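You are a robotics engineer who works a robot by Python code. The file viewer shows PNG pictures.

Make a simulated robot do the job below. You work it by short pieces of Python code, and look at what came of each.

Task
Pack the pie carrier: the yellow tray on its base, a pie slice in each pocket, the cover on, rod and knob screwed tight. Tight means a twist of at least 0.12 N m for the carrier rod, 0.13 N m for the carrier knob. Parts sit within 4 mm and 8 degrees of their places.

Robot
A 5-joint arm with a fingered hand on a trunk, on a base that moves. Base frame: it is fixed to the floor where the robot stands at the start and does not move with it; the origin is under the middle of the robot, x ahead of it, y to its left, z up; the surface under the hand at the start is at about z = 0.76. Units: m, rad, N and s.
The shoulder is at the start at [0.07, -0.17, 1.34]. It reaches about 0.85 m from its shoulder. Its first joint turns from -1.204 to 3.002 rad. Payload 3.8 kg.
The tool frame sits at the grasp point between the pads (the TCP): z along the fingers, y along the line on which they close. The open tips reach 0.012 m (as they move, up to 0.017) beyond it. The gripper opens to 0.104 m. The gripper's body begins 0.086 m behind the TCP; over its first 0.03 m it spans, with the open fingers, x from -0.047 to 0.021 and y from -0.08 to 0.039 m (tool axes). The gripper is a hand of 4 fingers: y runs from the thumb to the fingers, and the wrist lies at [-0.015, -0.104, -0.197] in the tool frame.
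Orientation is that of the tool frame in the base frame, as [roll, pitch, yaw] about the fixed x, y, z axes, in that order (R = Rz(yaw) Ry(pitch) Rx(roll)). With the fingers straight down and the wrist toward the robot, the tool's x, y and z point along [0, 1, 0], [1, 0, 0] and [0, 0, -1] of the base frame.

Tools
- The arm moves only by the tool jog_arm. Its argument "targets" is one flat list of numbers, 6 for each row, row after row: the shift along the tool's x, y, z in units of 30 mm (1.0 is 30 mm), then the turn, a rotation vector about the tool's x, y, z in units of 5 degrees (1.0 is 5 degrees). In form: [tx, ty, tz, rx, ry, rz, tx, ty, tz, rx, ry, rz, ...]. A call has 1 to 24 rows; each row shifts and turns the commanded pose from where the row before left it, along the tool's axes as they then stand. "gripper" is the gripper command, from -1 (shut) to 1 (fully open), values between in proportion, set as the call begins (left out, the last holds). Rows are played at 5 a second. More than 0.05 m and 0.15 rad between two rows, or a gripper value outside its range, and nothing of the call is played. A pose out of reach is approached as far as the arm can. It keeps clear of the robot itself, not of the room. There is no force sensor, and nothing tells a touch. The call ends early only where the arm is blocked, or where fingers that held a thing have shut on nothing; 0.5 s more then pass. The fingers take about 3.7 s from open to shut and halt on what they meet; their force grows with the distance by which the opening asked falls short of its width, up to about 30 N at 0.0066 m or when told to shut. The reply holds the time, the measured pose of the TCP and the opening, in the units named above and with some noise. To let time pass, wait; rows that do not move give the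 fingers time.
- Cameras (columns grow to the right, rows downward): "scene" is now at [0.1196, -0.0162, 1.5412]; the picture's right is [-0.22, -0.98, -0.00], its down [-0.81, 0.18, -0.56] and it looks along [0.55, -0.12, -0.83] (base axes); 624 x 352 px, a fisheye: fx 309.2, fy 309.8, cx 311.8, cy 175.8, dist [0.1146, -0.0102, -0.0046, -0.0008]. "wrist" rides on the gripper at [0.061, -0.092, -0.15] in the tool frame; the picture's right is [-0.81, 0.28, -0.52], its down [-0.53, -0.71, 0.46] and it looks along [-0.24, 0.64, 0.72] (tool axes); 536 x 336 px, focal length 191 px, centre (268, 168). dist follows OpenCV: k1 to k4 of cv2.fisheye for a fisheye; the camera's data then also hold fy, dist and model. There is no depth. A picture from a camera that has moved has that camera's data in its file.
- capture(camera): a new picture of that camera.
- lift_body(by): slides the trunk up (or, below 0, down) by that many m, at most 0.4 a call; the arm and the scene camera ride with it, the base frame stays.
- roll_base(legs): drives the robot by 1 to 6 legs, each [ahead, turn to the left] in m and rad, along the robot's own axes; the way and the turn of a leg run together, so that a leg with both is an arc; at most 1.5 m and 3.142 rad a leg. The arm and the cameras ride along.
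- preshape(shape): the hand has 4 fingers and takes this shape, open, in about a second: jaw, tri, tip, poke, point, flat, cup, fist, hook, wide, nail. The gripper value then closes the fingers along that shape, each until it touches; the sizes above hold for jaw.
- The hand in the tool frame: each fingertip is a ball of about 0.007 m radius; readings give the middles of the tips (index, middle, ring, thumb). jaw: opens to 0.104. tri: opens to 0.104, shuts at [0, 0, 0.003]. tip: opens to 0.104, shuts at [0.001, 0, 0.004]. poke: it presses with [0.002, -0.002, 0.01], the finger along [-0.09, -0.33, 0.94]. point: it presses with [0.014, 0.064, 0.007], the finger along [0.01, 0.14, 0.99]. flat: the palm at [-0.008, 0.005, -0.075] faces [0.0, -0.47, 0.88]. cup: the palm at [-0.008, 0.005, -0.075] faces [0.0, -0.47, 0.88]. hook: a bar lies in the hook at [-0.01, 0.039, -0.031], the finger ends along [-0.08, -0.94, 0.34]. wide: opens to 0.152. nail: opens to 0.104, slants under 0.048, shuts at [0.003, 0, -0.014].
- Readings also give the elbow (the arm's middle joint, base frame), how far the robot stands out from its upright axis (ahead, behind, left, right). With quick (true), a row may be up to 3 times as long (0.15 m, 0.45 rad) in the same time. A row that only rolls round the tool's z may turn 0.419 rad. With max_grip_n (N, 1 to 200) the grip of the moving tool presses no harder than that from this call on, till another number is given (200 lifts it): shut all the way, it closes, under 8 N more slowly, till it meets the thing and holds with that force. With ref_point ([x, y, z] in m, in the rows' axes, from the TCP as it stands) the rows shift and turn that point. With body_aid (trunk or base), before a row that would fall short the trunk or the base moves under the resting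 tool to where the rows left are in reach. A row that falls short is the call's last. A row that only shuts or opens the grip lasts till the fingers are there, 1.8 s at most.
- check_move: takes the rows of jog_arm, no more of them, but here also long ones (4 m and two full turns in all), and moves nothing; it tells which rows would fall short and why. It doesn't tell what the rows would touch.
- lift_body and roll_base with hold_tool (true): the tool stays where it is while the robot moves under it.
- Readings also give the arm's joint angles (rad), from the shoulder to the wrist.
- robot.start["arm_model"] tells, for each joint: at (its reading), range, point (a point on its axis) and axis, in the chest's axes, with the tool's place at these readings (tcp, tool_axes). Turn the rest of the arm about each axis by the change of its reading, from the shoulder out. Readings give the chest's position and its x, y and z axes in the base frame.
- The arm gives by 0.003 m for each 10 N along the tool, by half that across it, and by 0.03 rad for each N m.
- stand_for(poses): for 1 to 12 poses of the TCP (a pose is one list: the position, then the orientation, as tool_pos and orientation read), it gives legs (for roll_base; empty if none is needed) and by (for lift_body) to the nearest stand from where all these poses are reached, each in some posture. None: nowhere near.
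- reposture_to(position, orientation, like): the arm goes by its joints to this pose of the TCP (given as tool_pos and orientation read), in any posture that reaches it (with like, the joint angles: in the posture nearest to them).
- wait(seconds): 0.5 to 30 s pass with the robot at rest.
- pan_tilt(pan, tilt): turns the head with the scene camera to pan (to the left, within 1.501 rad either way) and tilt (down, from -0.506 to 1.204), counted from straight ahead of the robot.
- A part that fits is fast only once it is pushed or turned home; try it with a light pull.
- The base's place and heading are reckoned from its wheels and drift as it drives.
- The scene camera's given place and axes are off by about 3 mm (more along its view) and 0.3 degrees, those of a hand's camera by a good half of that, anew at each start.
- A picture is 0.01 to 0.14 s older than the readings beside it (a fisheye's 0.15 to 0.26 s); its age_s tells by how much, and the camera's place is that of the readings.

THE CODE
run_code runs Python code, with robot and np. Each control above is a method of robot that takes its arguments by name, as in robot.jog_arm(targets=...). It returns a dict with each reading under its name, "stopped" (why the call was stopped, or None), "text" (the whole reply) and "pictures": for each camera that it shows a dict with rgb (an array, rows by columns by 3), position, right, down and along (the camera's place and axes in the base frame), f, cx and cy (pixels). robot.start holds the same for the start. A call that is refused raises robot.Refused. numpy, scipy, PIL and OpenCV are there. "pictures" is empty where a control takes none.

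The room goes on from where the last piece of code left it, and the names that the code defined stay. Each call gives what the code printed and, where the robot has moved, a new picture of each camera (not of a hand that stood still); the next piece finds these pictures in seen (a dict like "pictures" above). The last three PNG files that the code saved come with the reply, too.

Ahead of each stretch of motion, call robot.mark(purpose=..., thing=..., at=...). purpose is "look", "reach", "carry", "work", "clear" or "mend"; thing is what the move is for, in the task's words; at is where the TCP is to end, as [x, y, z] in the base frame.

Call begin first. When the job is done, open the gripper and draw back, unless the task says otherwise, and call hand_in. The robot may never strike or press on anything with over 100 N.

Request:
begin()

```text
The code runs in /workdir/runs/start0.
time_s: 0.0
tool_pos: [0.3959, -0.3045, 0.9853]
orientation: [3.141, 0.0, 1.571]
width: 0.1034
shape: jaw
fingertips: [[0.0059, 0.0581, 0.0031], [-0.0103, 0.0588, 0.0037], [-0.0281, 0.059, 0.0001], [-0.0001, -0.0588, 0.0016]]
joint angles: [-0.925, 2.073, 0.0, 2.313, 0.0, -0.742, 2.073]
elbow: [0.2203, -0.4683, 1.4164]
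trunk travel left (down, up): [-0.793, 0.147]
robot x, y, heading: [0.0008, 0.0005, 0.002]
stands out: [0.472, 0.272, 0.309, 0.548]
chest position: [0.0005, -0.0015, 1.3401]
chest axes: [[1.0, 0.0, 0.0], [0.0, 1.0, 0.0002], [0.0, -0.0002, 1.0]]
head pan, tilt: [-0.223, 0.974]
at 0 s; pictures: scene, wrist
```

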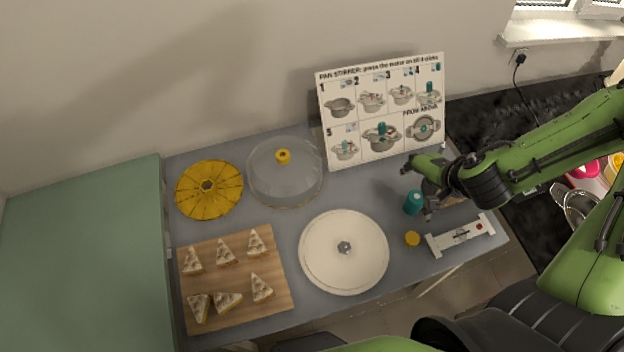

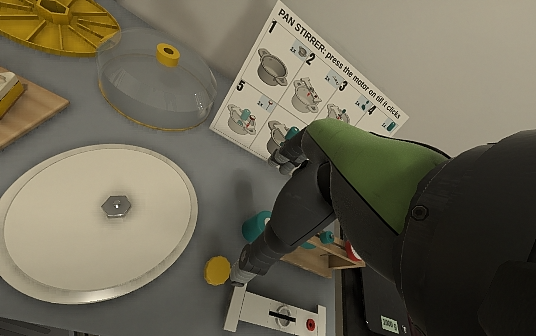

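```python
import json, cv2
from PIL import Image
s=robot.start
for k,v in s.items():
    if k not in('pictures','text'): print(k,v)
for c,p in s['pictures'].items():
    print(c,{k:v for k,v in p.items() if k!='rgb'})
def save(p,name,box=None,sc=3):
    im=p['rgb'] if isinstance(p,dict) else p
    if box: im=im[box[1]:box[3],box[0]:box[2]]
    Image.fromarray(cv2.resize(np.ascontiguousarray(im),None,fx=sc,fy=sc,interpolation=cv2.INTER_CUBIC)).save(name)
save(s['pictures']['scene'],'a.png',(150,100,530,352),4)
save(s['pictures']['wrist'],'b.png',None,3)
print([m for m in dir(robot) if not m.startswith('_')])
```

```text
stopped None
time_s 0.0
tool_pos [0.3959, -0.3045, 0.9853]
orientation [3.141, 0.0, 1.571]
width 0.1034
shape jaw
fingertips [[0.0059, 0.0581, 0.0031], [-0.0103, 0.0588, 0.0037], [-0.0281, 0.059, 0.0001], [-0.0001, -0.0588, 0.0016]]
joint angles [-0.925, 2.073, 0.0, 2.313, 0.0, -0.742, 2.073]
elbow [0.2203, -0.4683, 1.4164]
trunk travel left (down, up) [-0.793, 0.147]
robot x, y, heading [0.0008, 0.0005, 0.002]
stands out [0.472, 0.272, 0.309, 0.548]
chest position [0.0005, -0.0015, 1.3401]
chest axes [[1.0, 0.0, 0.0], [0.0, 1.0, 0.0002], [0.0, -0.0002, 1.0]]
head pan, tilt [-0.223, 0.974]
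arm_model {'at': [-0.92502, 2.07345, 0.0, 2.31204, 0.0, -0.74107, 2.07345], 'range': [[-1.15192, 2.96706], [-0.40143, 2.56563], [0.0, 0.0], [0.03491, 2.51327], [0.0, 0.0], [-2.00713, 2.00713], [-3.00197, 3.00197]], 'point': [[0.0699, -0.1001, 0.0001], [0.0699, -0.1692, 0.0001], [0.1091, -0.2585, 0.0297], [0.2184, -0.4668, 0.075], [0.2556, -0.4323, -0.0059], [0.2911, -0.3182, -0.1572], [0.3242, -0.3183, -0.2011]], 'axis': [[0.0, -1.0, 0.0002], [-0.6019, 0.0002, 0.7986], [0.0, 0.0, 0.0], [0.6998, 0.4819, 0.5273], [0.0, 0.0, 0.0], [0.6998, 0.4819, 0.5273], [0.6018, -0.0001, -0.7986]], 'slides': [False, False, False, False, False, False, False], 'tcp': [0.3955, -0.3033, -0.3545], 'tool_axes': [[-0.0001, 1.0, -0.0002], [1.0, 0.0001, 0.0], [0.0, -0.0002, -1.0]]}
scene {'position': array([ 0.1196, -0.0162,  1.5412]), 'right': array([-2.216e-01, -9.751e-01, -2.000e-04]), 'down': array([-0.8063,  0.1833, -0.5624]), 'along': array([ 0.5484, -0.1244, -0.8269]), 'f': 309.2, 'cx': 311.8, 'cy': 175.8, 'fy': 309.8, 'dist': array([ 0.1146, -0.0102, -0.0046, -0.0008]), 'model': 'fisheye', 'age_s': 0.251}
wrist {'position': array([ 0.3031, -0.242 ,  1.1368]), 'right': array([ 0.2737, -0.8103,  0.5182]), 'down': array([-0.7134, -0.5323, -0.4557]), 'along': array([ 0.6451, -0.2449, -0.7238]), 'f': 190.6, 'cx': 268.0, 'cy': 168.0, 'age_s': 0.034}
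['Refused', 'start']
at 0 s; pictures: a.png, b.png
```

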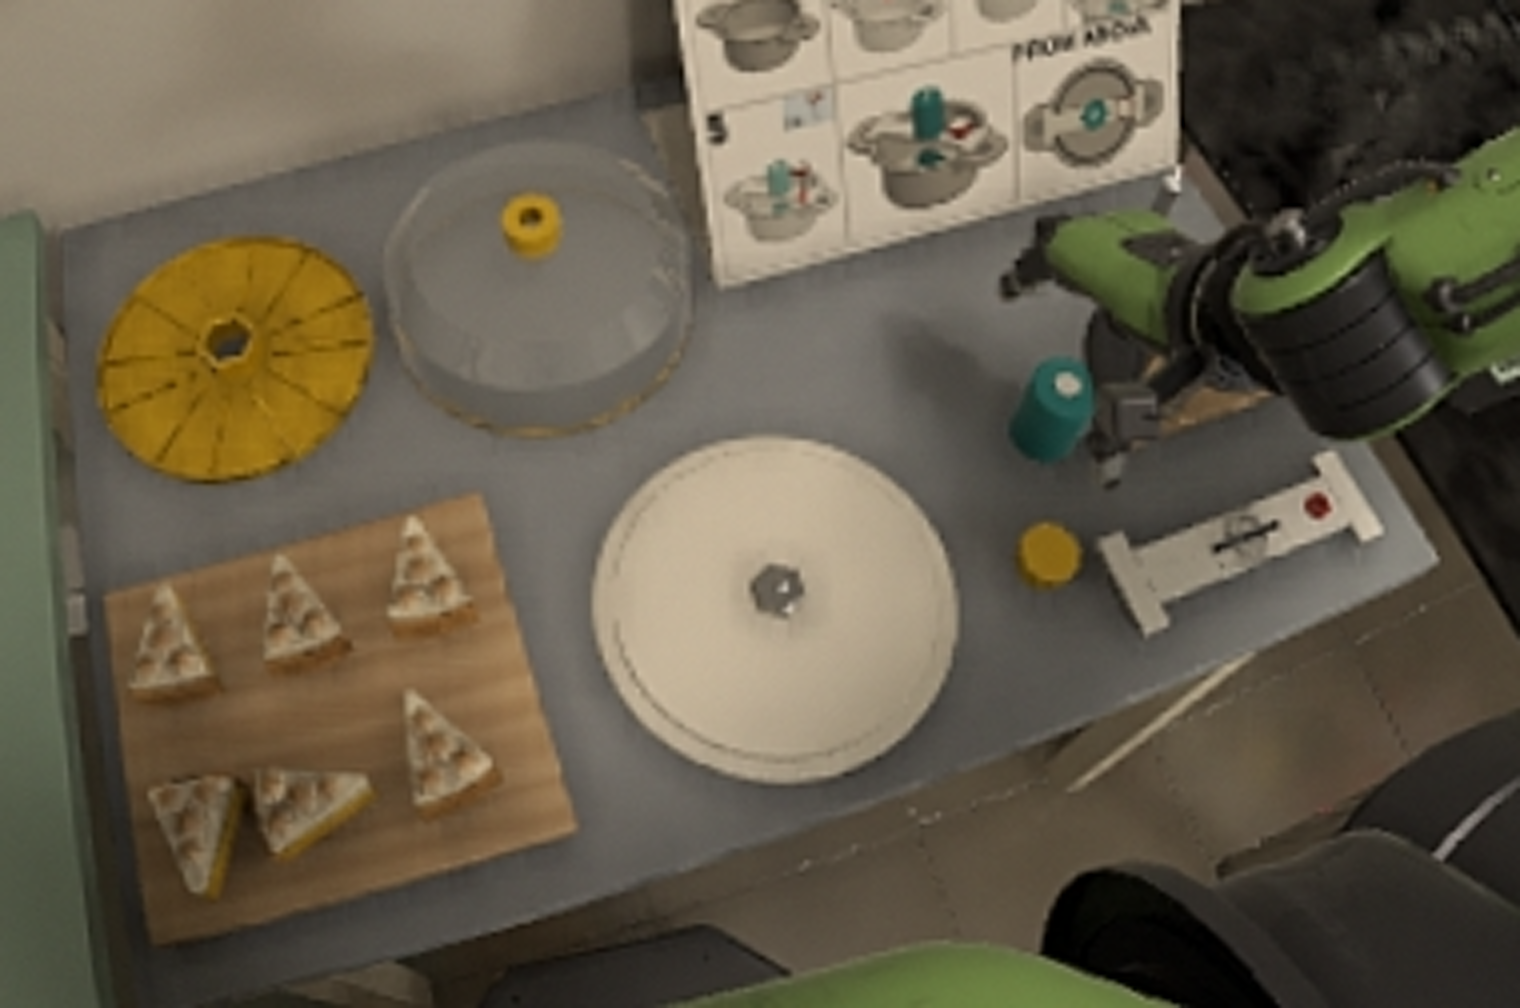

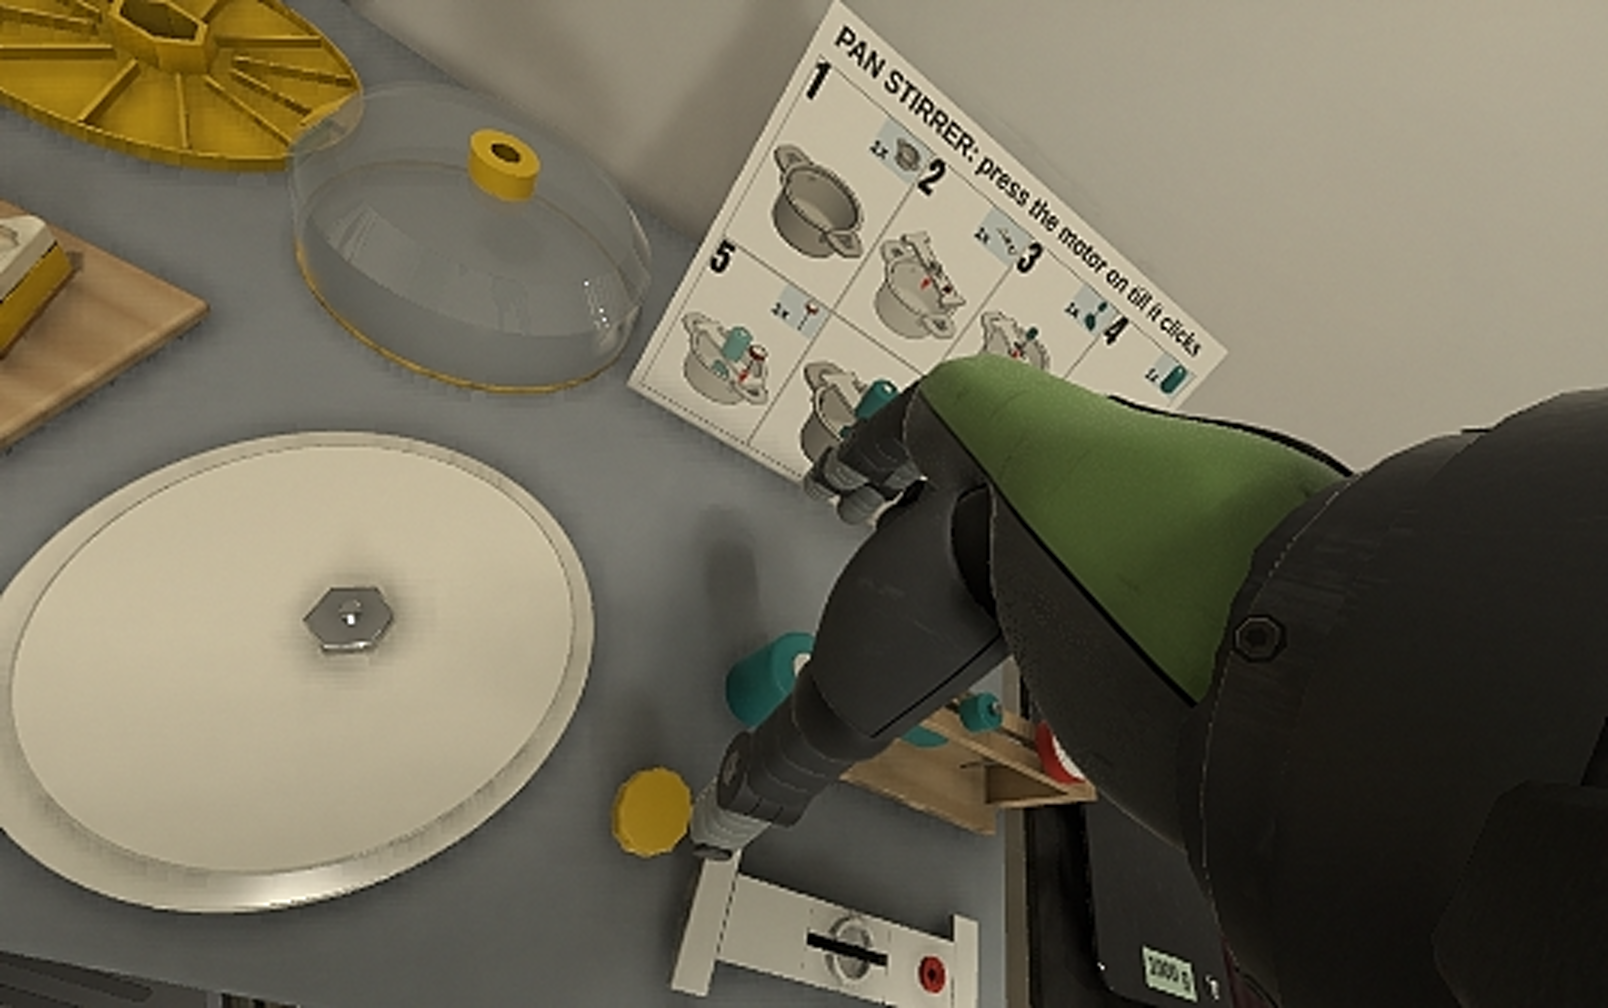

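```python
lib = r'''
import numpy as np, cv2
from PIL import Image
from scipy.spatial.transform import Rotation as Ro
from scipy.optimize import least_squares
def save(p,name,box=None,sc=3):
    im=p['rgb'] if isinstance(p,dict) else p
    if box: im=im[box[1]:box[3],box[0]:box[2]]
    Image.fromarray(cv2.resize(np.ascontiguousarray(np.clip(im,0,255).astype(np.uint8)),None,fx=sc,fy=sc,interpolation=cv2.INTER_CUBIC)).save(name)
def camR(p): return np.array([p['right'],p['down'],p['along']],float)
def proj(p,X):
    X=np.asarray(X,float); c=(X-np.asarray(p['position']))@camR(p).T
    if p.get('model')=='fisheye':
        r=np.hypot(c[...,0],c[...,1])+1e-12; th=np.arctan2(r,c[...,2]); k=p['dist']
        td=th*(1+k[0]*th**2+k[1]*th**4+k[2]*th**6+k[3]*th**8)
        return np.stack([p['f']*td*c[...,0]/r+p['cx'],p['fy']*td*c[...,1]/r+p['cy']],-1)
    z=np.maximum(c[...,2],1e-4)
    return np.stack([p['f']*c[...,0]/z+p['cx'],p['f']*c[...,1]/z+p['cy']],-1)
def ray(p,uv):
    uv=np.asarray(uv,float)
    x=(uv[...,0]-p['cx'])/p['f']; y=(uv[...,1]-p['cy'])/p.get('fy',p['f'])
    if p.get('model')=='fisheye':
        td=np.hypot(x,y)+1e-12; th=td.copy(); k=p['dist']
        for i in range(15):
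            th=th-(th*(1+k[0]*th**2+k[1]*th**4+k[2]*th**6+k[3]*th**8)-td)/(1+3*k[0]*th**2+5*k[1]*th**4+7*k[2]*th**6+9*k[3]*th**8)
        d=np.stack([np.sin(th)*x/td,np.sin(th)*y/td,np.cos(th)],-1)
    else:
        d=np.stack([x,y,np.ones_like(x)],-1); d=d/np.linalg.norm(d,axis=-1,keepdims=True)
    return d@camR(p)
def onz(p,uv,z):
    d=ray(p,uv); o=np.asarray(p['position']); t=(z-o[2])/d[...,2]
    return o+d*np.asarray(t)[...,None]
def tri(*obs):
    A=np.zeros((3,3));b=np.zeros(3)
    for p,uv in obs:
        d=ray(p,uv);M=np.eye(3)-np.outer(d,d);A+=M;b+=M@np.asarray(p['position'])
    X=np.linalg.solve(A,b)
    return X,[np.round(proj(p,X)-uv,2) for p,uv in obs]
def ortho(p,z,xr,yr,res=0.001,grid=0.02,name=None):
    # rows: x decreasing, cols: y decreasing
    xs=np.arange(xr[1],xr[0],-res); ys=np.arange(yr[1],yr[0],-res)
    X,Y=np.meshgrid(xs,ys,indexing='ij')
    uv=proj(p,np.stack([X,Y,np.full_like(X,z)],-1)).astype(np.float32)
    im=cv2.remap(np.asarray(p['rgb'],np.float32),uv[...,0],uv[...,1],cv2.INTER_CUBIC)
    im=np.ascontiguousarray(np.clip(im,0,255).astype(np.uint8))
    if grid:
        for x in np.arange(np.ceil(xr[0]/grid)*grid,xr[1],grid):
            r=int(round((xr[1]-x)/res)); cv2.putText(im,'%.2f'%x,(0,r+4),0,0.4,(255,0,0),1)
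            for y in np.arange(np.ceil(yr[0]/grid)*grid,yr[1],grid):
                c=int(round((yr[1]-y)/res)); cv2.circle(im,(c,r),1,(255,0,0),-1)
        for y in np.arange(np.ceil(yr[0]/grid)*grid,yr[1],grid):
            c=int(round((yr[1]-y)/res)); cv2.putText(im,'%.2f'%y,(c-16,10),0,0.4,(255,0,0),1)
    if name: Image.fromarray(im).save(name)
    return im
def overlay(p,name,lines,box=None,sc=4,col=(255,0,0)):
    im=np.clip(p['rgb'],0,255).astype(np.uint8)
    if box is None: box=(0,0,im.shape[1],im.shape[0])
    im=cv2.resize(np.ascontiguousarray(im[box[1]:box[3],box[0]:box[2]]),None,fx=sc,fy=sc,interpolation=cv2.INTER_CUBIC)
    for L in lines:
        c=col
        if isinstance(L,tuple): L,c=L
        uv=(proj(p,np.atleast_2d(L))-np.array(box[:2])+0.5)*sc-0.5
        uv=np.clip(uv,-1e4,1e4)
        if len(uv)==1: cv2.circle(im,tuple(int(v) for v in np.round(uv[0]*16)),32,c,-1,cv2.LINE_AA,4)
        else: cv2.polylines(im,[np.round(uv*16).astype(np.int32)],False,c,1,cv2.LINE_AA,4)
    if name: Image.fromarray(im).save(name)
    return im
def circ(c,r,z,n=64,a0=0):
    a=a0+np.linspace(0,2*np.pi,n+1); return np.stack([c[0]+r*np.cos(a),c[1]+r*np.sin(a),np.full(n+1,z)],-1)
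def zp(uv,box,sc): return (np.array(uv,float)+0.5)/sc-0.5+np.array(box[:2])
'''
open('lib.py','w').write(lib); exec(lib)
np.set_printoptions(precision=4,suppress=True,linewidth=160)
def avg(cam,n=6):
    ps=[robot.capture(camera=cam)['pictures'][cam] for i in range(n)]
    p=dict(ps[-1]); p['rgb']=np.mean([q['rgb'].astype(np.float32) for q in ps],0)
    for k in('position','right','down','along'): p[k]=np.mean([q[k] for q in ps],0)
    return p
r=robot.capture(camera='scene'); print(r['text']); print(r.keys())
S0=avg('scene'); W0=avg('wrist')
print(S0['position'],W0['position'])
ortho(S0,0.76,(0.15,0.85),(-0.65,0.5),0.0007,0.05,'a.png')
save(S0,'b.png',(390,130,510,270),8)
```

```text
taken
dict_keys(['stopped', 'text', 'taken', 'pictures'])
[ 0.1196 -0.0162  1.5412] [ 0.3031 -0.242   1.1368]
at 0 s; pictures: a.png, b.png
```

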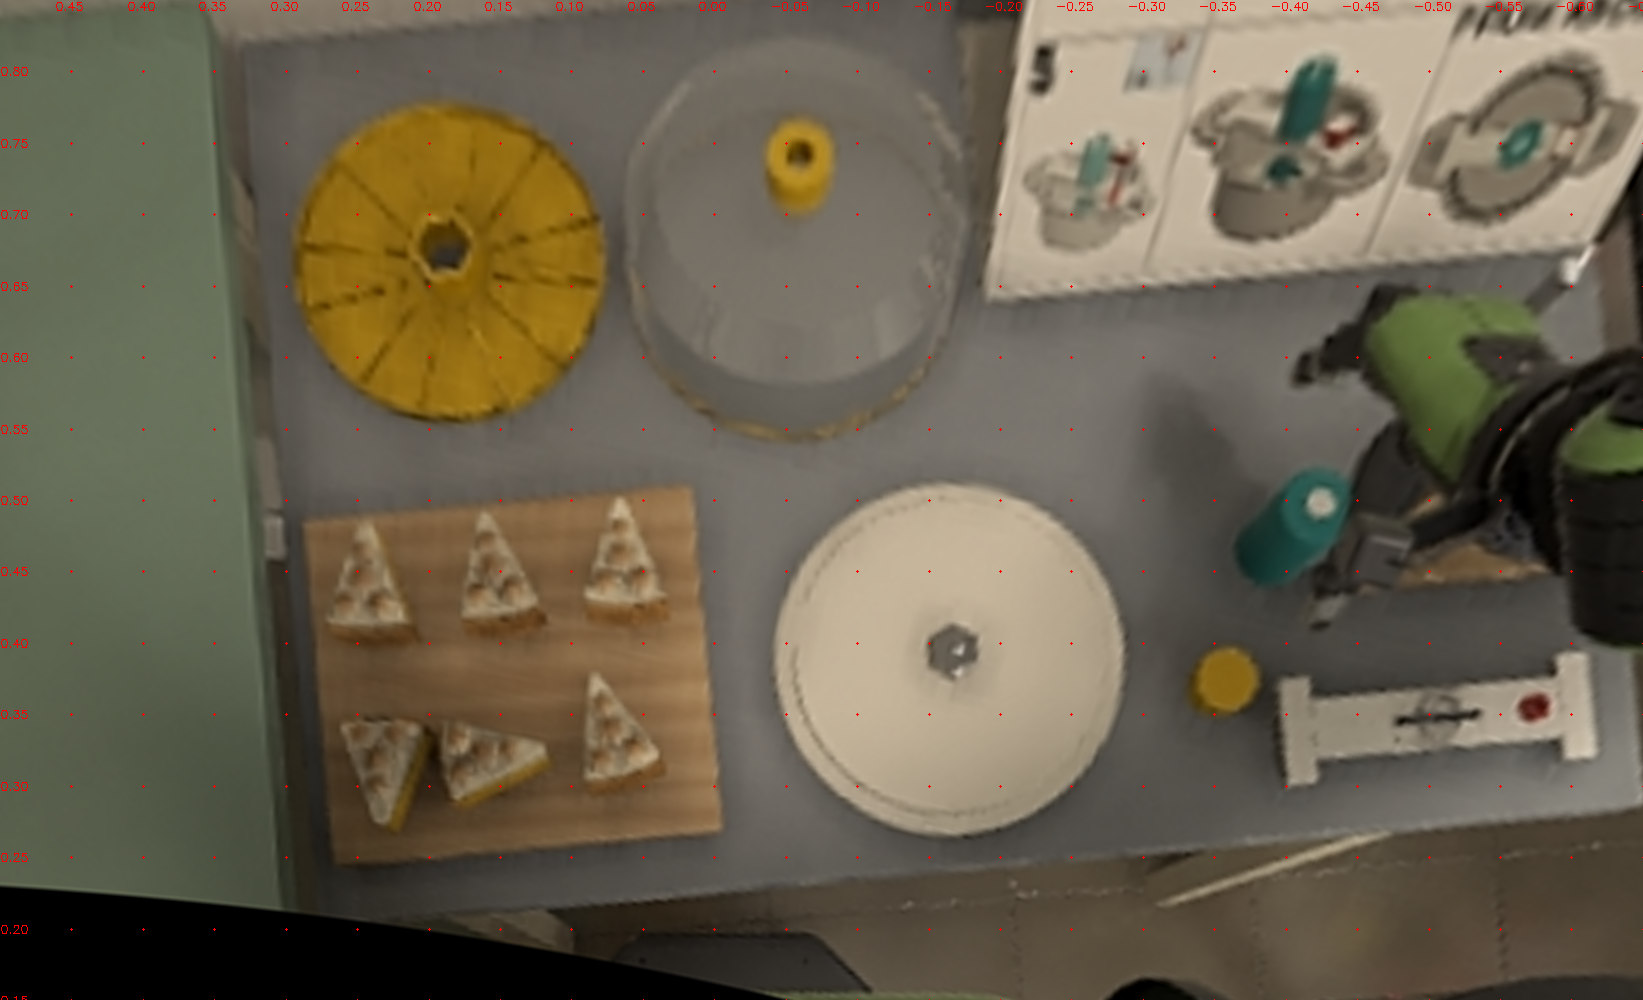

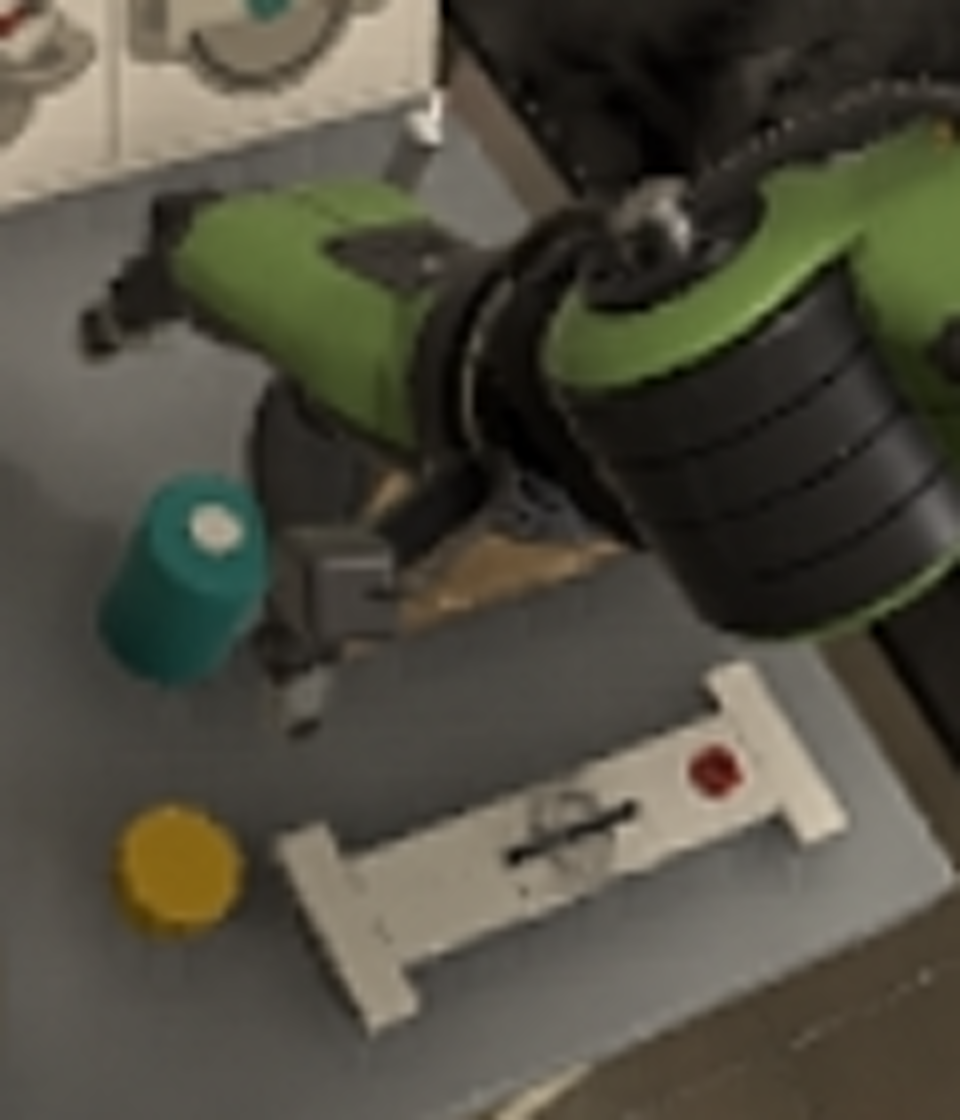

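```python
lib2=r'''
AM=robot.start['arm_model']
Q0=np.array(AM['at']); RNG=np.array(AM['range']); PT=np.array(AM['point']); AX=np.array(AM['axis'])
JI=[0,1,3,5,6]
for i in JI: AX[i]/=np.linalg.norm(AX[i])
TCP0=np.array(AM['tcp']); R0=np.array(AM['tool_axes']).T
u_,_,v_=np.linalg.svd(R0); R0=u_@v_
LO=RNG[JI,0];HI=RNG[JI,1]
def rot(a,t):
    K=np.array([[0,-a[2],a[1]],[a[2],0,-a[0]],[-a[1],a[0],0]]); return np.eye(3)+np.sin(t)*K+(1-np.cos(t))*K@K
def Rz(t): return rot([0,0,1],t)
def Rx(t): return rot([1,0,0],t)
def Ry(t): return rot([0,1,0],t)
def rv(R): return Ro.from_matrix(R).as_rotvec()
def fkc(q,full=False):
    R=np.eye(3);t=np.zeros(3);P=[];A=[]
    for k,i in enumerate(JI):
        P.append(R@PT[i]+t);A.append(R@AX[i])
        Ri=rot(AX[i],q[k]-Q0[i]); t=t+R@(PT[i]-Ri@PT[i]); R=R@Ri
    if full: return R@TCP0+t,R@R0,np.array(P),np.array(A)
    return R@TCP0+t,R@R0
# stand B=(x,y,heading,chest z)
def fk(q,B,full=False):
    o=fkc(q,full);Rb=Rz(B[2]);c=np.array([B[0],B[1],B[3]])
    if full: return Rb@o[0]+c,Rb@o[1],o[2]@Rb.T+c,o[3]@Rb.T
    return Rb@o[0]+c,Rb@o[1]
DOWN=np.array([[0,1,0],[1,0,0],[0,0,-1.]])
def e2R(e): return Ro.from_euler('xyz',e).as_matrix()
def R2e(R): return Ro.from_matrix(R).as_euler('xyz')
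D=np.pi/180
'''
open('lib2.py','w').write(lib2); exec(lib2)
for q in [Q0[JI],np.zeros(5),[0,0,np.pi/2,0,0],[0,np.pi/2,0,0,0],[np.pi/2,0,0,0,0]]:
    p,R,P,A=fkc(np.array(q,float),True); print('q',q,'\n',p,'\n',R,'\nP',P,'\nA',A)
save(W0,'a.png',(0,0,230,140),7)
save(W0,'b.png',(70,170,170,250),12)
save(S0,'c.png',(170,125,330,225),10)
```

```text
q [-0.925   2.0734  2.312  -0.7411  2.0734] 
 [ 0.3955 -0.3033 -0.3545] 
 [[-0.0001  1.      0.    ]
 [ 1.      0.0001 -0.0002]
 [-0.0002 -0.     -1.    ]] 
P [[ 0.0699 -0.1001  0.0001]
 [ 0.0699 -0.1692  0.0001]
 [ 0.2184 -0.4668  0.075 ]
 [ 0.2911 -0.3182 -0.1572]
 [ 0.3242 -0.3183 -0.2011]] 
A [[ 0.     -1.      0.0002]
 [-0.6019  0.0002  0.7986]
 [ 0.6998  0.4819  0.5273]
 [ 0.6998  0.4819  0.5273]
 [ 0.6018 -0.0001 -0.7986]]
q [0. 0. 0. 0. 0.] 
 [ 0.0345 -0.1544 -0.8435] 
 [[-0.      0.7987 -0.6018]
 [ 1.     -0.0001 -0.0002]
 [-0.0002 -0.6018 -0.7987]] 
P [[ 0.0699 -0.1001  0.0001]
 [ 0.0699 -0.1692  0.0001]
 [ 0.0996 -0.1693 -0.3395]
 [ 0.07   -0.1694 -0.6231]
 [ 0.0699 -0.1694 -0.6781]] 
A [[ 0.     -1.      0.0002]
 [-1.      0.     -0.0001]
 [-0.     -1.      0.0002]
 [-0.     -1.      0.0002]
 [ 0.     -0.0002 -1.    ]]
q [0, 0, 1.5707963267948966, 0, 0] 
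 [ 0.6035 -0.1543 -0.4046] 
 [[ 0.      0.6018  0.7987]
 [ 1.      0.0002 -0.0002]
 [-0.0003  0.7987 -0.6018]] 
P [[ 0.0699 -0.1001  0.0001]
 [ 0.0699 -0.1692  0.0001]
 [ 0.0996 -0.1693 -0.3395]
 [ 0.3831 -0.1693 -0.3691]
 [ 0.4381 -0.1693 -0.3692]] 
A [[ 0.     -1.      0.0002]
 [-1.      0.     -0.0001]
 [-0.     -1.      0.0002]
 [-0.     -1.      0.0002]
 [ 1.     -0.      0.    ]]
q [0, 1.5707963267948966, 0, 0, 0] 
 [ 0.0344 -1.0128 -0.0147] 
 [[ 0.      0.7986 -0.6019]
 [-0.0002 -0.6019 -0.7986]
 [-1.      0.0002  0.0002]] 
P [[ 0.0699 -0.1001  0.0001]
 [ 0.0699 -0.1692  0.0001]
 [ 0.0995 -0.5088  0.0002]
 [ 0.0699 -0.7924  0.0003]
 [ 0.0698 -0.8474  0.0003]] 
A [[ 0.     -1.      0.0002]
 [-1.      0.     -0.0001]
 [-0.0001  0.0002  1.    ]
 [-0.0001  0.0002  1.    ]
 [-0.0001 -1.      0.0002]]
q [1.5707963267948966, 0, 0, 0, 0] 
 [ 0.9135 -0.1542 -0.0353] 
 [[ 0.      0.6018  0.7987]
 [ 1.      0.0001 -0.0002]
 [-0.0002  0.7987 -0.6018]] 
P [[ 0.0699 -0.1001  0.0001]
 [ 0.0699 -0.1692  0.0001]
 [ 0.4095 -0.1692  0.0298]
 [ 0.6931 -0.1693  0.0002]
 [ 0.7481 -0.1692  0.0001]] 
A [[ 0.     -1.      0.0002]
 [ 0.0001 -0.0002 -1.    ]
 [-0.     -1.      0.0002]
 [-0.     -1.      0.0002]
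 [ 1.     -0.      0.    ]]
at 0 s; pictures: a.png, b.png, c.png
```

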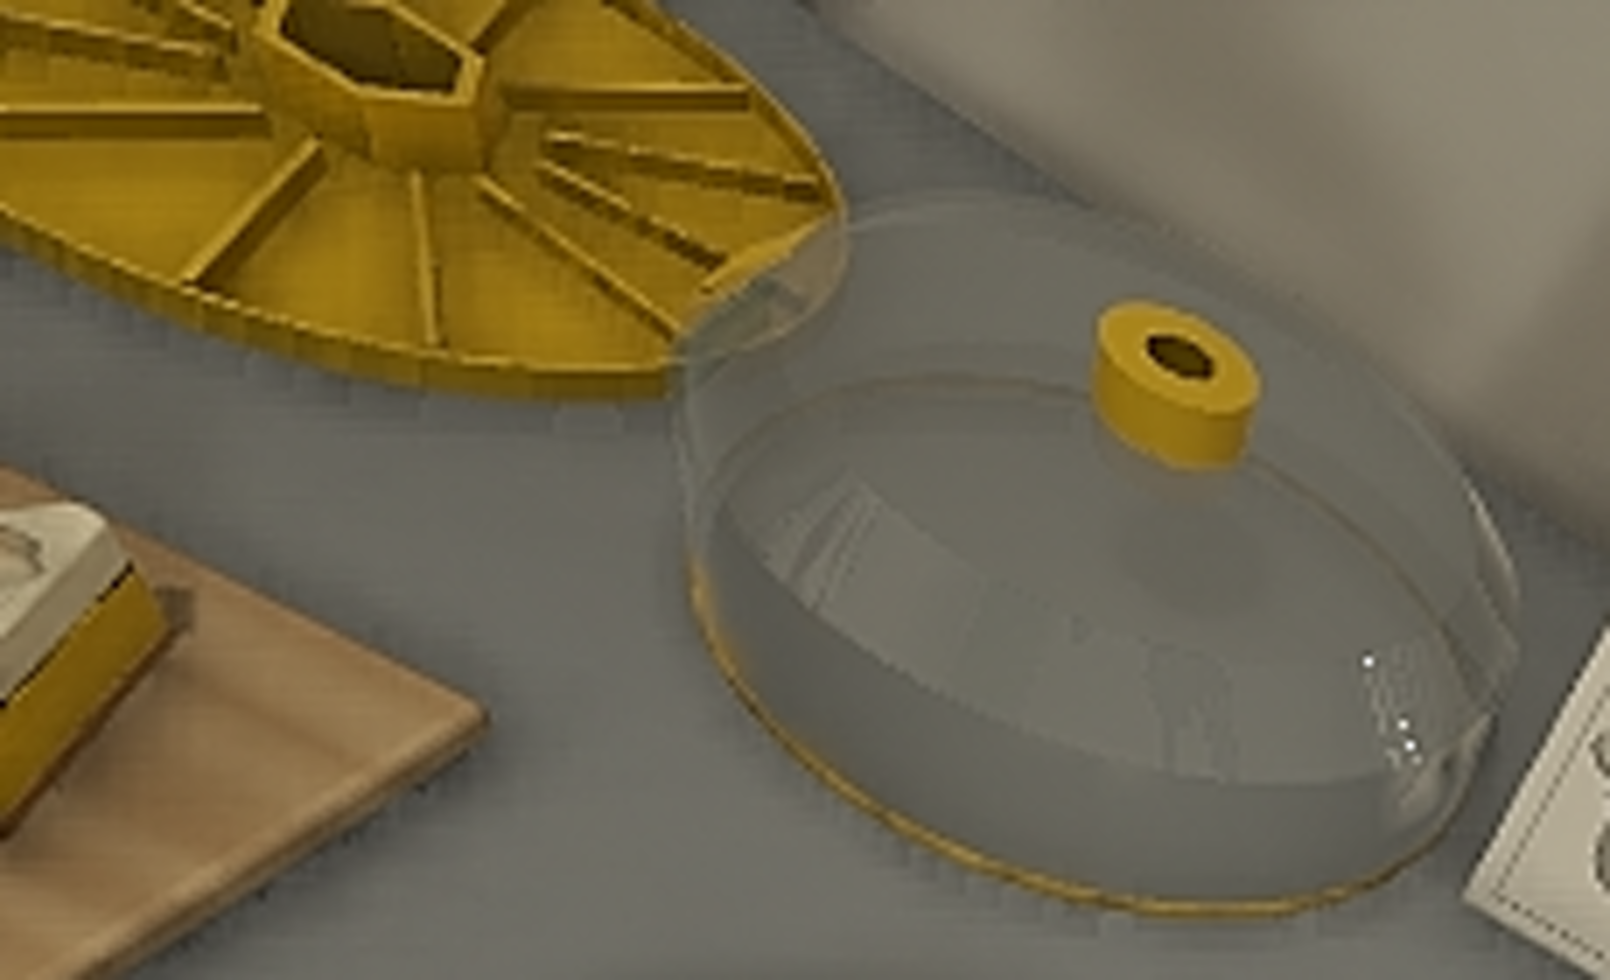

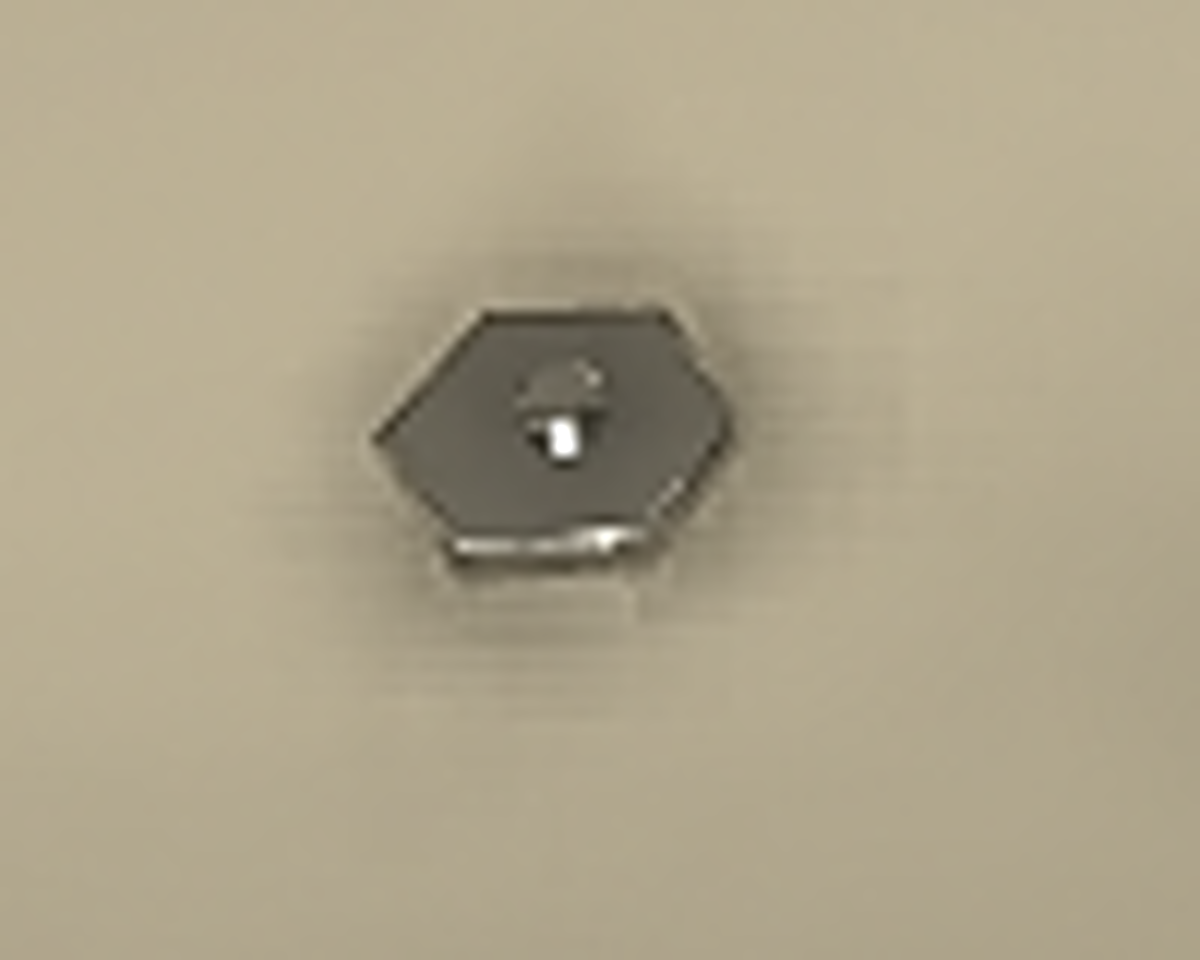

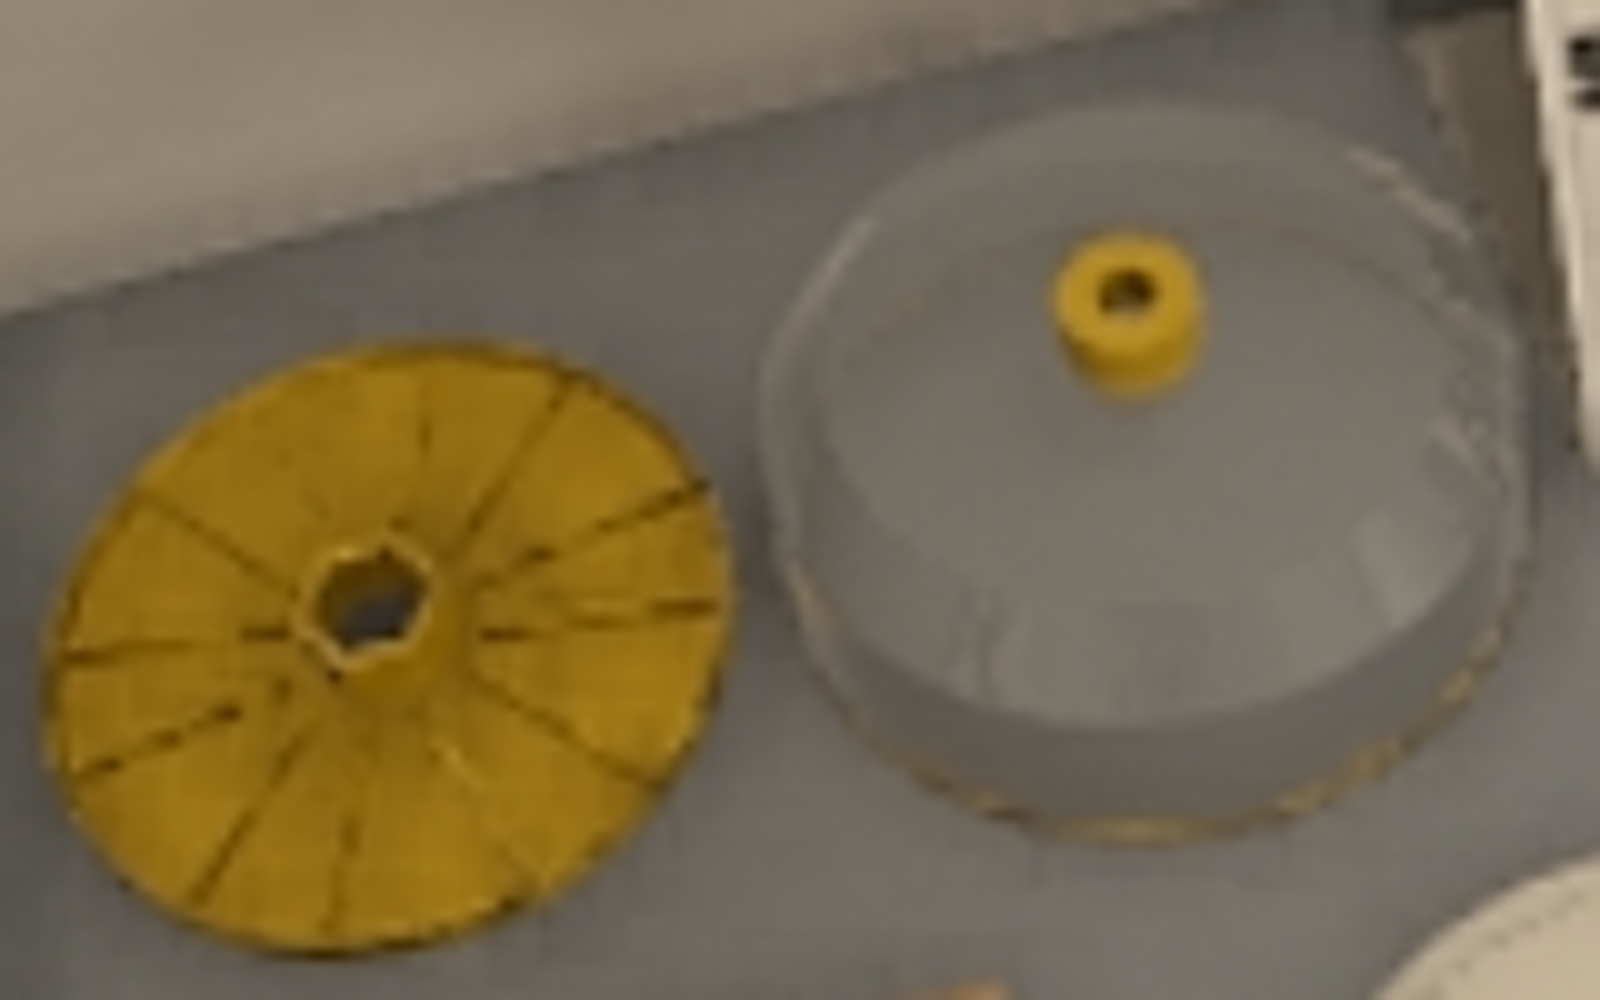

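```python
import time
def cm(rows):
    r=robot.check_move(targets=[float(v) for v in np.ravel(rows)]); return r
t=time.time()
r=cm([[0,0,0.5,0,0,0]]*12); print(r); print(time.time()-t)
for row in ([0,0,-0.5,0,0,0],[0.5,0,0,0,0,0],[-0.5,0,0,0,0,0],[0,0.5,0,0,0,0],[0,-0.5,0,0,0,0],[0,0,0,0,0,1],[0,0,0,0,0,-1]):
    print(row,cm([row]*20)['text'])
```

```text
{'stopped': None, 'text': "would fall short: row 1, 2, 3, 4, 5, 6, 7, 8, 9, 10, 11, 12 (row 1: the arm can't take that pose from this posture; short by 0.014 m and 0.0 rad; no clear posture reaches the last pose from here; it does with the tool turned by [-0.192, -0.192, 0.0] rad about the base axes; with body_aid the robot looks for a place from which the rows are in reach)\nfingertips at the last pose, as now bent (base frame): [[0.454, -0.298, 0.803], [0.455, -0.315, 0.802], [0.455, -0.332, 0.806], [0.337, -0.304, 0.804]]", 'would fall short': "row 1, 2, 3, 4, 5, 6, 7, 8, 9, 10, 11, 12 (row 1: the arm can't take that pose from this posture; short by 0.014 m and 0.0 rad; no clear posture reaches the last pose from here; it does with the tool turned by [-0.192, -0.192, 0.0] rad about the base axes; with body_aid the robot looks for a place from which the rows are in reach)", 'fingertips at the last pose, as now bent (base frame)': [[0.454, -0.298, 0.803], [0.455, -0.315, 0.802], [0.455, -0.332, 0.806], [0.337, -0.304, 0.804]], 'pictures': {}}
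0.4476752281188965
[0, 0, -0.5, 0, 0, 0] would fall short: row 1, 2, 3, 4, 5, 6, 7, 8, 9, 10, 11, 12, 13, 14, 15, 16, 17, 18, 19, 20 (row 1: the arm can't take that pose from this posture; short by 0.014 m and 0.0 rad; no clear posture reaches the last pose from here; with body_aid the robot looks for a place from which the rows are in reach)
fingertips at the last pose, as now bent (base frame): [[0.454, -0.298, 1.283], [0.455, -0.315, 1.282], [0.455, -0.332, 1.286], [0.337, -0.304, 1.284]]
[0.5, 0, 0, 0, 0, 0] would fall short: row 1, 2, 3, 4, 5, 6, 7, 8, 9, 10, 12, 13, 14, 15, 16, 17, 18, 19, 20 (row 1: the arm can't take that pose from this posture; short by 0.012 m and 0.0 rad; no clear posture reaches the last pose from here; with body_aid the robot looks for a place from which the rows are in reach)
fingertips at the last pose, as now bent (base frame): [[0.454, 0.002, 0.983], [0.455, -0.015, 0.982], [0.455, -0.032, 0.986], [0.337, -0.004, 0.984]]
[-0.5, 0, 0, 0, 0, 0] would fall short: row 1, 2, 3, 4, 5, 6, 7, 8, 9, 10, 11, 12, 13, 14, 15, 16, 17, 18, 19, 20 (row 1: the arm can't take that pose from this posture; short by 0.012 m and 0.0 rad; no clear posture reaches the last pose from here; it does with the tool turned by [0.192, 0.192, 0.0] rad about the base axes; with body_aid the robot looks for a place from which the rows are in reach)
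fingertips at the last pose, as now bent (base frame): [[0.454, -0.598, 0.983], [0.455, -0.615, 0.982], [0.455, -0.632, 0.986], [0.337, -0.604, 0.984]]
[0, 0.5, 0, 0, 0, 0] would fall short: row 1, 2, 4, 6, 8, 10, 12, 14, 15, 16, 17, 18, 19, 20 (row 1: the arm can't take that pose from this posture; short by 0.007 m and 0.0 rad; no clear posture reaches the last pose from here; it does with the base 0.3 m ahead and 0.0 to the left; it does with the tool turned by [-0.262, 0.0, 0.0] rad about the base axes; with body_aid the robot looks for a place from which the rows are in reach)
fingertips at the last pose, as now bent (base frame): [[0.754, -0.297, 0.983], [0.755, -0.314, 0.982], [0.755, -0.331, 0.986], [0.637, -0.303, 0.984]]
[0, -0.5, 0, 0, 0, 0] would fall short: row 1, 2, 3, 4, 5, 6, 7, 8, 9, 10, 11, 12, 13, 14, 15, 16, 17, 18, 19, 20 (row 1: the arm can't take that pose from this posture; short by 0.008 m and 0.0 rad; no clear posture reaches the last pose from here; it does with the base -0.3 m ahead and 0.0 to the left; with body_aid the robot looks for a place from which the rows are in reach)
fingertips at the last pose, as now bent (base frame): [[0.154, -0.298, 0.983], [0.155, -0.315, 0.982], [0.155, -0.332, 0.986], [0.037, -0.304, 0.984]]
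[0, 0, 0, 0, 0, 1] would fall short: row 3, 7, 8, 9, 10, 11, 12, 13, 14, 15, 16, 17, 18, 19, 20 (row 3: the arm can't take that pose from this posture; short by 0.002 m and 0.087 rad; no clear posture reaches the last pose from here; with body_aid the robot looks for a place from which the rows are in reach)
fingertips at the last pose, as now bent (base frame): [[0.391, -0.362, 0.983], [0.374, -0.36, 0.982], [0.358, -0.357, 0.986], [0.406, -0.245, 0.984]]
[0, 0, 0, 0, 0, -1] would fall short: row 3, 13, 17, 19 (row 3: the arm can't take that pose from this posture; short by 0.002 m and 0.087 rad; no clear posture reaches the last pose from here; with body_aid the robot looks for a place from which the rows are in reach)
fingertips at the last pose, as now bent (base frame): [[0.38, -0.247, 0.983], [0.396, -0.244, 0.982], [0.413, -0.241, 0.986], [0.406, -0.362, 0.984]]
at 0 s; pictures: scene, wrist
```

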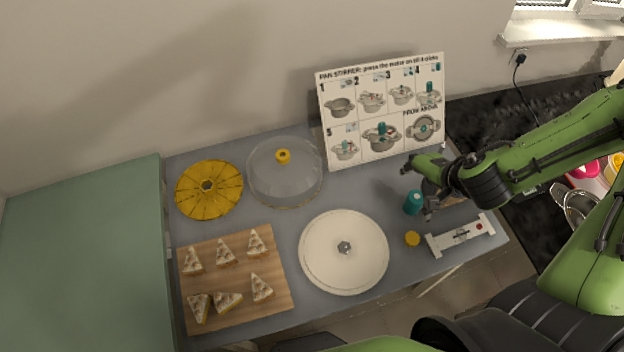

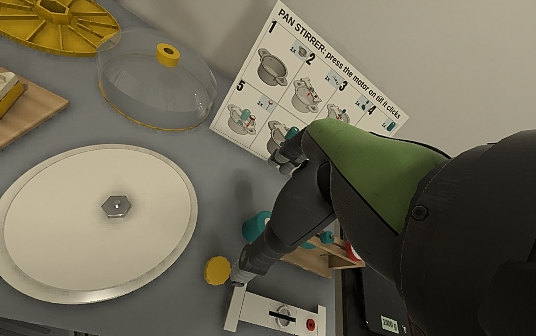

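```python
lib3=r'''
from scipy.optimize import brentq
SH=np.array([0.0699,-0.1692,0.0]); WT=R0.T@(PT[5]-TCP0); HT=R0.T@AX[6]
L2=np.hypot(0.0297,0.2836)
def wrap(a): return (a+np.pi)%(2*np.pi)-np.pi
def ik_trunk(p,R,B3=(0,0,0),zr=(0.9,1.485),margin=0.03):
    Rb=Rz(B3[2]); p=Rb.T@(np.asarray(p)-[B3[0],B3[1],0]); R=Rb.T@R
    W=p+R@WT; h=R@HT; out=[]
    zs=np.linspace(zr[0],zr[1],120)
    def f(z,s1,s2,full=False):
        z=np.atleast_1d(z); d=W-SH-np.outer(z,[0,0,1]); n=np.cross(d,h); n=s1*n/np.linalg.norm(n,axis=1,keepdims=True)
        q2=s2*np.arccos(np.clip(-n[:,1],-1,1)); q1=np.arctan2(-n[:,0]*s2,n[:,2]*s2)
        a=np.stack([np.cos(q1),0*q1,np.sin(q1)],1); u=np.cross(a,n)
        e=d-0.3395*u-0.0297*a
        if full: return q1[0],q2[0],a[0],u[0],n[0],e[0]
        return np.linalg.norm(e,axis=1)-L2
    for s1 in(1,-1):
        for s2 in(1,-1):
            v=f(zs,s1,s2)
            for i in np.where(v[:-1]*v[1:]<0)[0]:
                z=brentq(lambda z:f(z,s1,s2)[0],zs[i],zs[i+1],xtol=1e-6)
                if abs(f(z,s1,s2)[0])>1e-3: continue
                q1,q2,a,u,n,e=f(z,s1,s2,True)
                q4=np.arctan2(e@a,e@u)+np.arctan2(0.0297,0.2836)
                q6=wrap(np.arctan2(h@a,h@u)-q4)
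                x=R[:,0]; q7=np.arctan2(np.cross(-n,x)@h,-n@x)
                q=np.array([q1,q2,q4,q6,q7])
                if np.all(q>LO+margin) and np.all(q<HI-margin): out.append((q,z))
    return out
def TR(yaw,pitch=0,roll=0):
    # yaw: heading of tool y (deg); pitch>0: fingers lean forward (wrist lower); roll about tool y
    return Rz(yaw*D)@DOWN@Rx(-pitch*D)@Ry(roll*D)
'''
open('lib3.py','w').write(lib3); exec(lib3)
print(WT,HT,ik_trunk([0.3955,-0.3033,0.9855],DOWN), TR(0,20)[:,2])
for nm,p in [('base',(0.39,-0.165,0.79)),('slice',(0.44,0.15,0.79)),('slice2',(0.32,0.15,0.79)),('tray',(0.66,0.185,0.785)),('cover',(0.66,-0.055,0.86)),('rod',(0.58,-0.53,0.83)),('knob',(0.37,-0.35,0.775))]:
    print(nm)
    for yaw in range(-180,180,15):
        o=ik_trunk(p,TR(yaw))
        if o: print('  ',yaw,[(np.round(q,2).tolist(),round(z,3)) for q,z in o])
```

```text
[-0.0149 -0.1044 -0.1973] [-0.      0.6018  0.7986] [(array([-0.925 ,  2.0728,  2.3117, -0.7409,  2.0728]), 1.340420452240219)] [ 0.342   0.     -0.9397]
base
   45 [([-0.36, 2.52, 2.46, -0.06, 2.02], 0.963)]
slice
slice2
tray
cover
   15 [([1.14, -0.18, 1.43, -1.94, -0.12], 0.946), ([0.59, -0.16, 1.21, -1.17, -0.22], 1.282)]
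rod
   -60 [([1.07, 0.68, 1.3, -1.89, 0.52], 0.935), ([0.56, 0.56, 0.96, -1.13, 0.84], 1.275)]
   -15 [([-1.08, 2.29, 1.22, 0.14, 2.51], 1.135)]
   0 [([-0.93, 2.24, 1.16, 0.41, 2.24], 1.07)]
   15 [([-0.81, 2.26, 0.98, 0.8, 2.06], 0.976)]
knob
   -165 [([0.33, 0.27, 0.96, -1.91, 2.71], 1.372)]
   -60 [([-0.15, 0.61, 2.31, -1.88, 1.23], 1.15)]
   -45 [([-0.32, 0.6, 2.15, -1.44, 1.09], 1.225)]
   -30 [([-0.35, 0.48, 1.8, -0.93, 0.81], 1.332)]
   -15 [([-1.0, 1.92, 2.27, -0.87, 2.14], 1.162)]
   0 [([-0.93, 1.75, 2.19, -0.62, 1.75], 1.173)]
   15 [([-0.92, 1.72, 2.09, -0.36, 1.51], 1.183)]
   30 [([-0.93, 1.76, 1.99, -0.11, 1.34], 1.185)]
   45 [([-0.95, 1.84, 1.9, 0.12, 1.19], 1.181)]
   60 [([-0.98, 1.93, 1.82, 0.34, 1.05], 1.173)]
   75 [([-1.01, 2.03, 1.75, 0.53, 0.91], 1.163)]
   90 [([-1.06, 2.15, 1.67, 0.7, 0.75], 1.157)]
at 0 s; pictures: none, as the robot has not moved
```

```python
robot.mark(purpose='look',thing='pie slices and the floor room beside the table',at=[0.396,-0.304,0.985])
r=robot.pan_tilt(pan=1.1,tilt=1.15); print(r['text'])
SL=avg('scene',4)
r=robot.pan_tilt(pan=-1.2,tilt=1.15)
SR=avg('scene',4)
save(SL,'a.png',None,2.5); save(SR,'b.png',None,2.5)
```

```text
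time_s: 1.9
tool_pos: [0.3959, -0.3044, 0.9853]
orientation: [3.141, 0.0, 1.571]
width: 0.1034
shape: jaw
fingertips: [[0.0059, 0.0581, 0.0031], [-0.0103, 0.0588, 0.0037], [-0.0281, 0.059, 0.0001], [-0.0001, -0.0588, 0.0016]]
joint angles: [-0.925, 2.073, 0.0, 2.313, 0.0, -0.742, 2.073]
elbow: [0.2203, -0.4683, 1.4164]
trunk travel left (down, up): [-0.793, 0.147]
robot x, y, heading: [0.0008, 0.0005, 0.002]
stands out: [0.472, 0.272, 0.309, 0.548]
chest position: [0.0004, -0.0015, 1.3401]
chest axes: [[1.0, 0.0, 0.0], [0.0, 1.0, 0.0002], [0.0, -0.0002, 1.0]]
head pan, tilt: [1.098, 1.15]
at 4 s; pictures: scene, wrist, a.png, b.png
```

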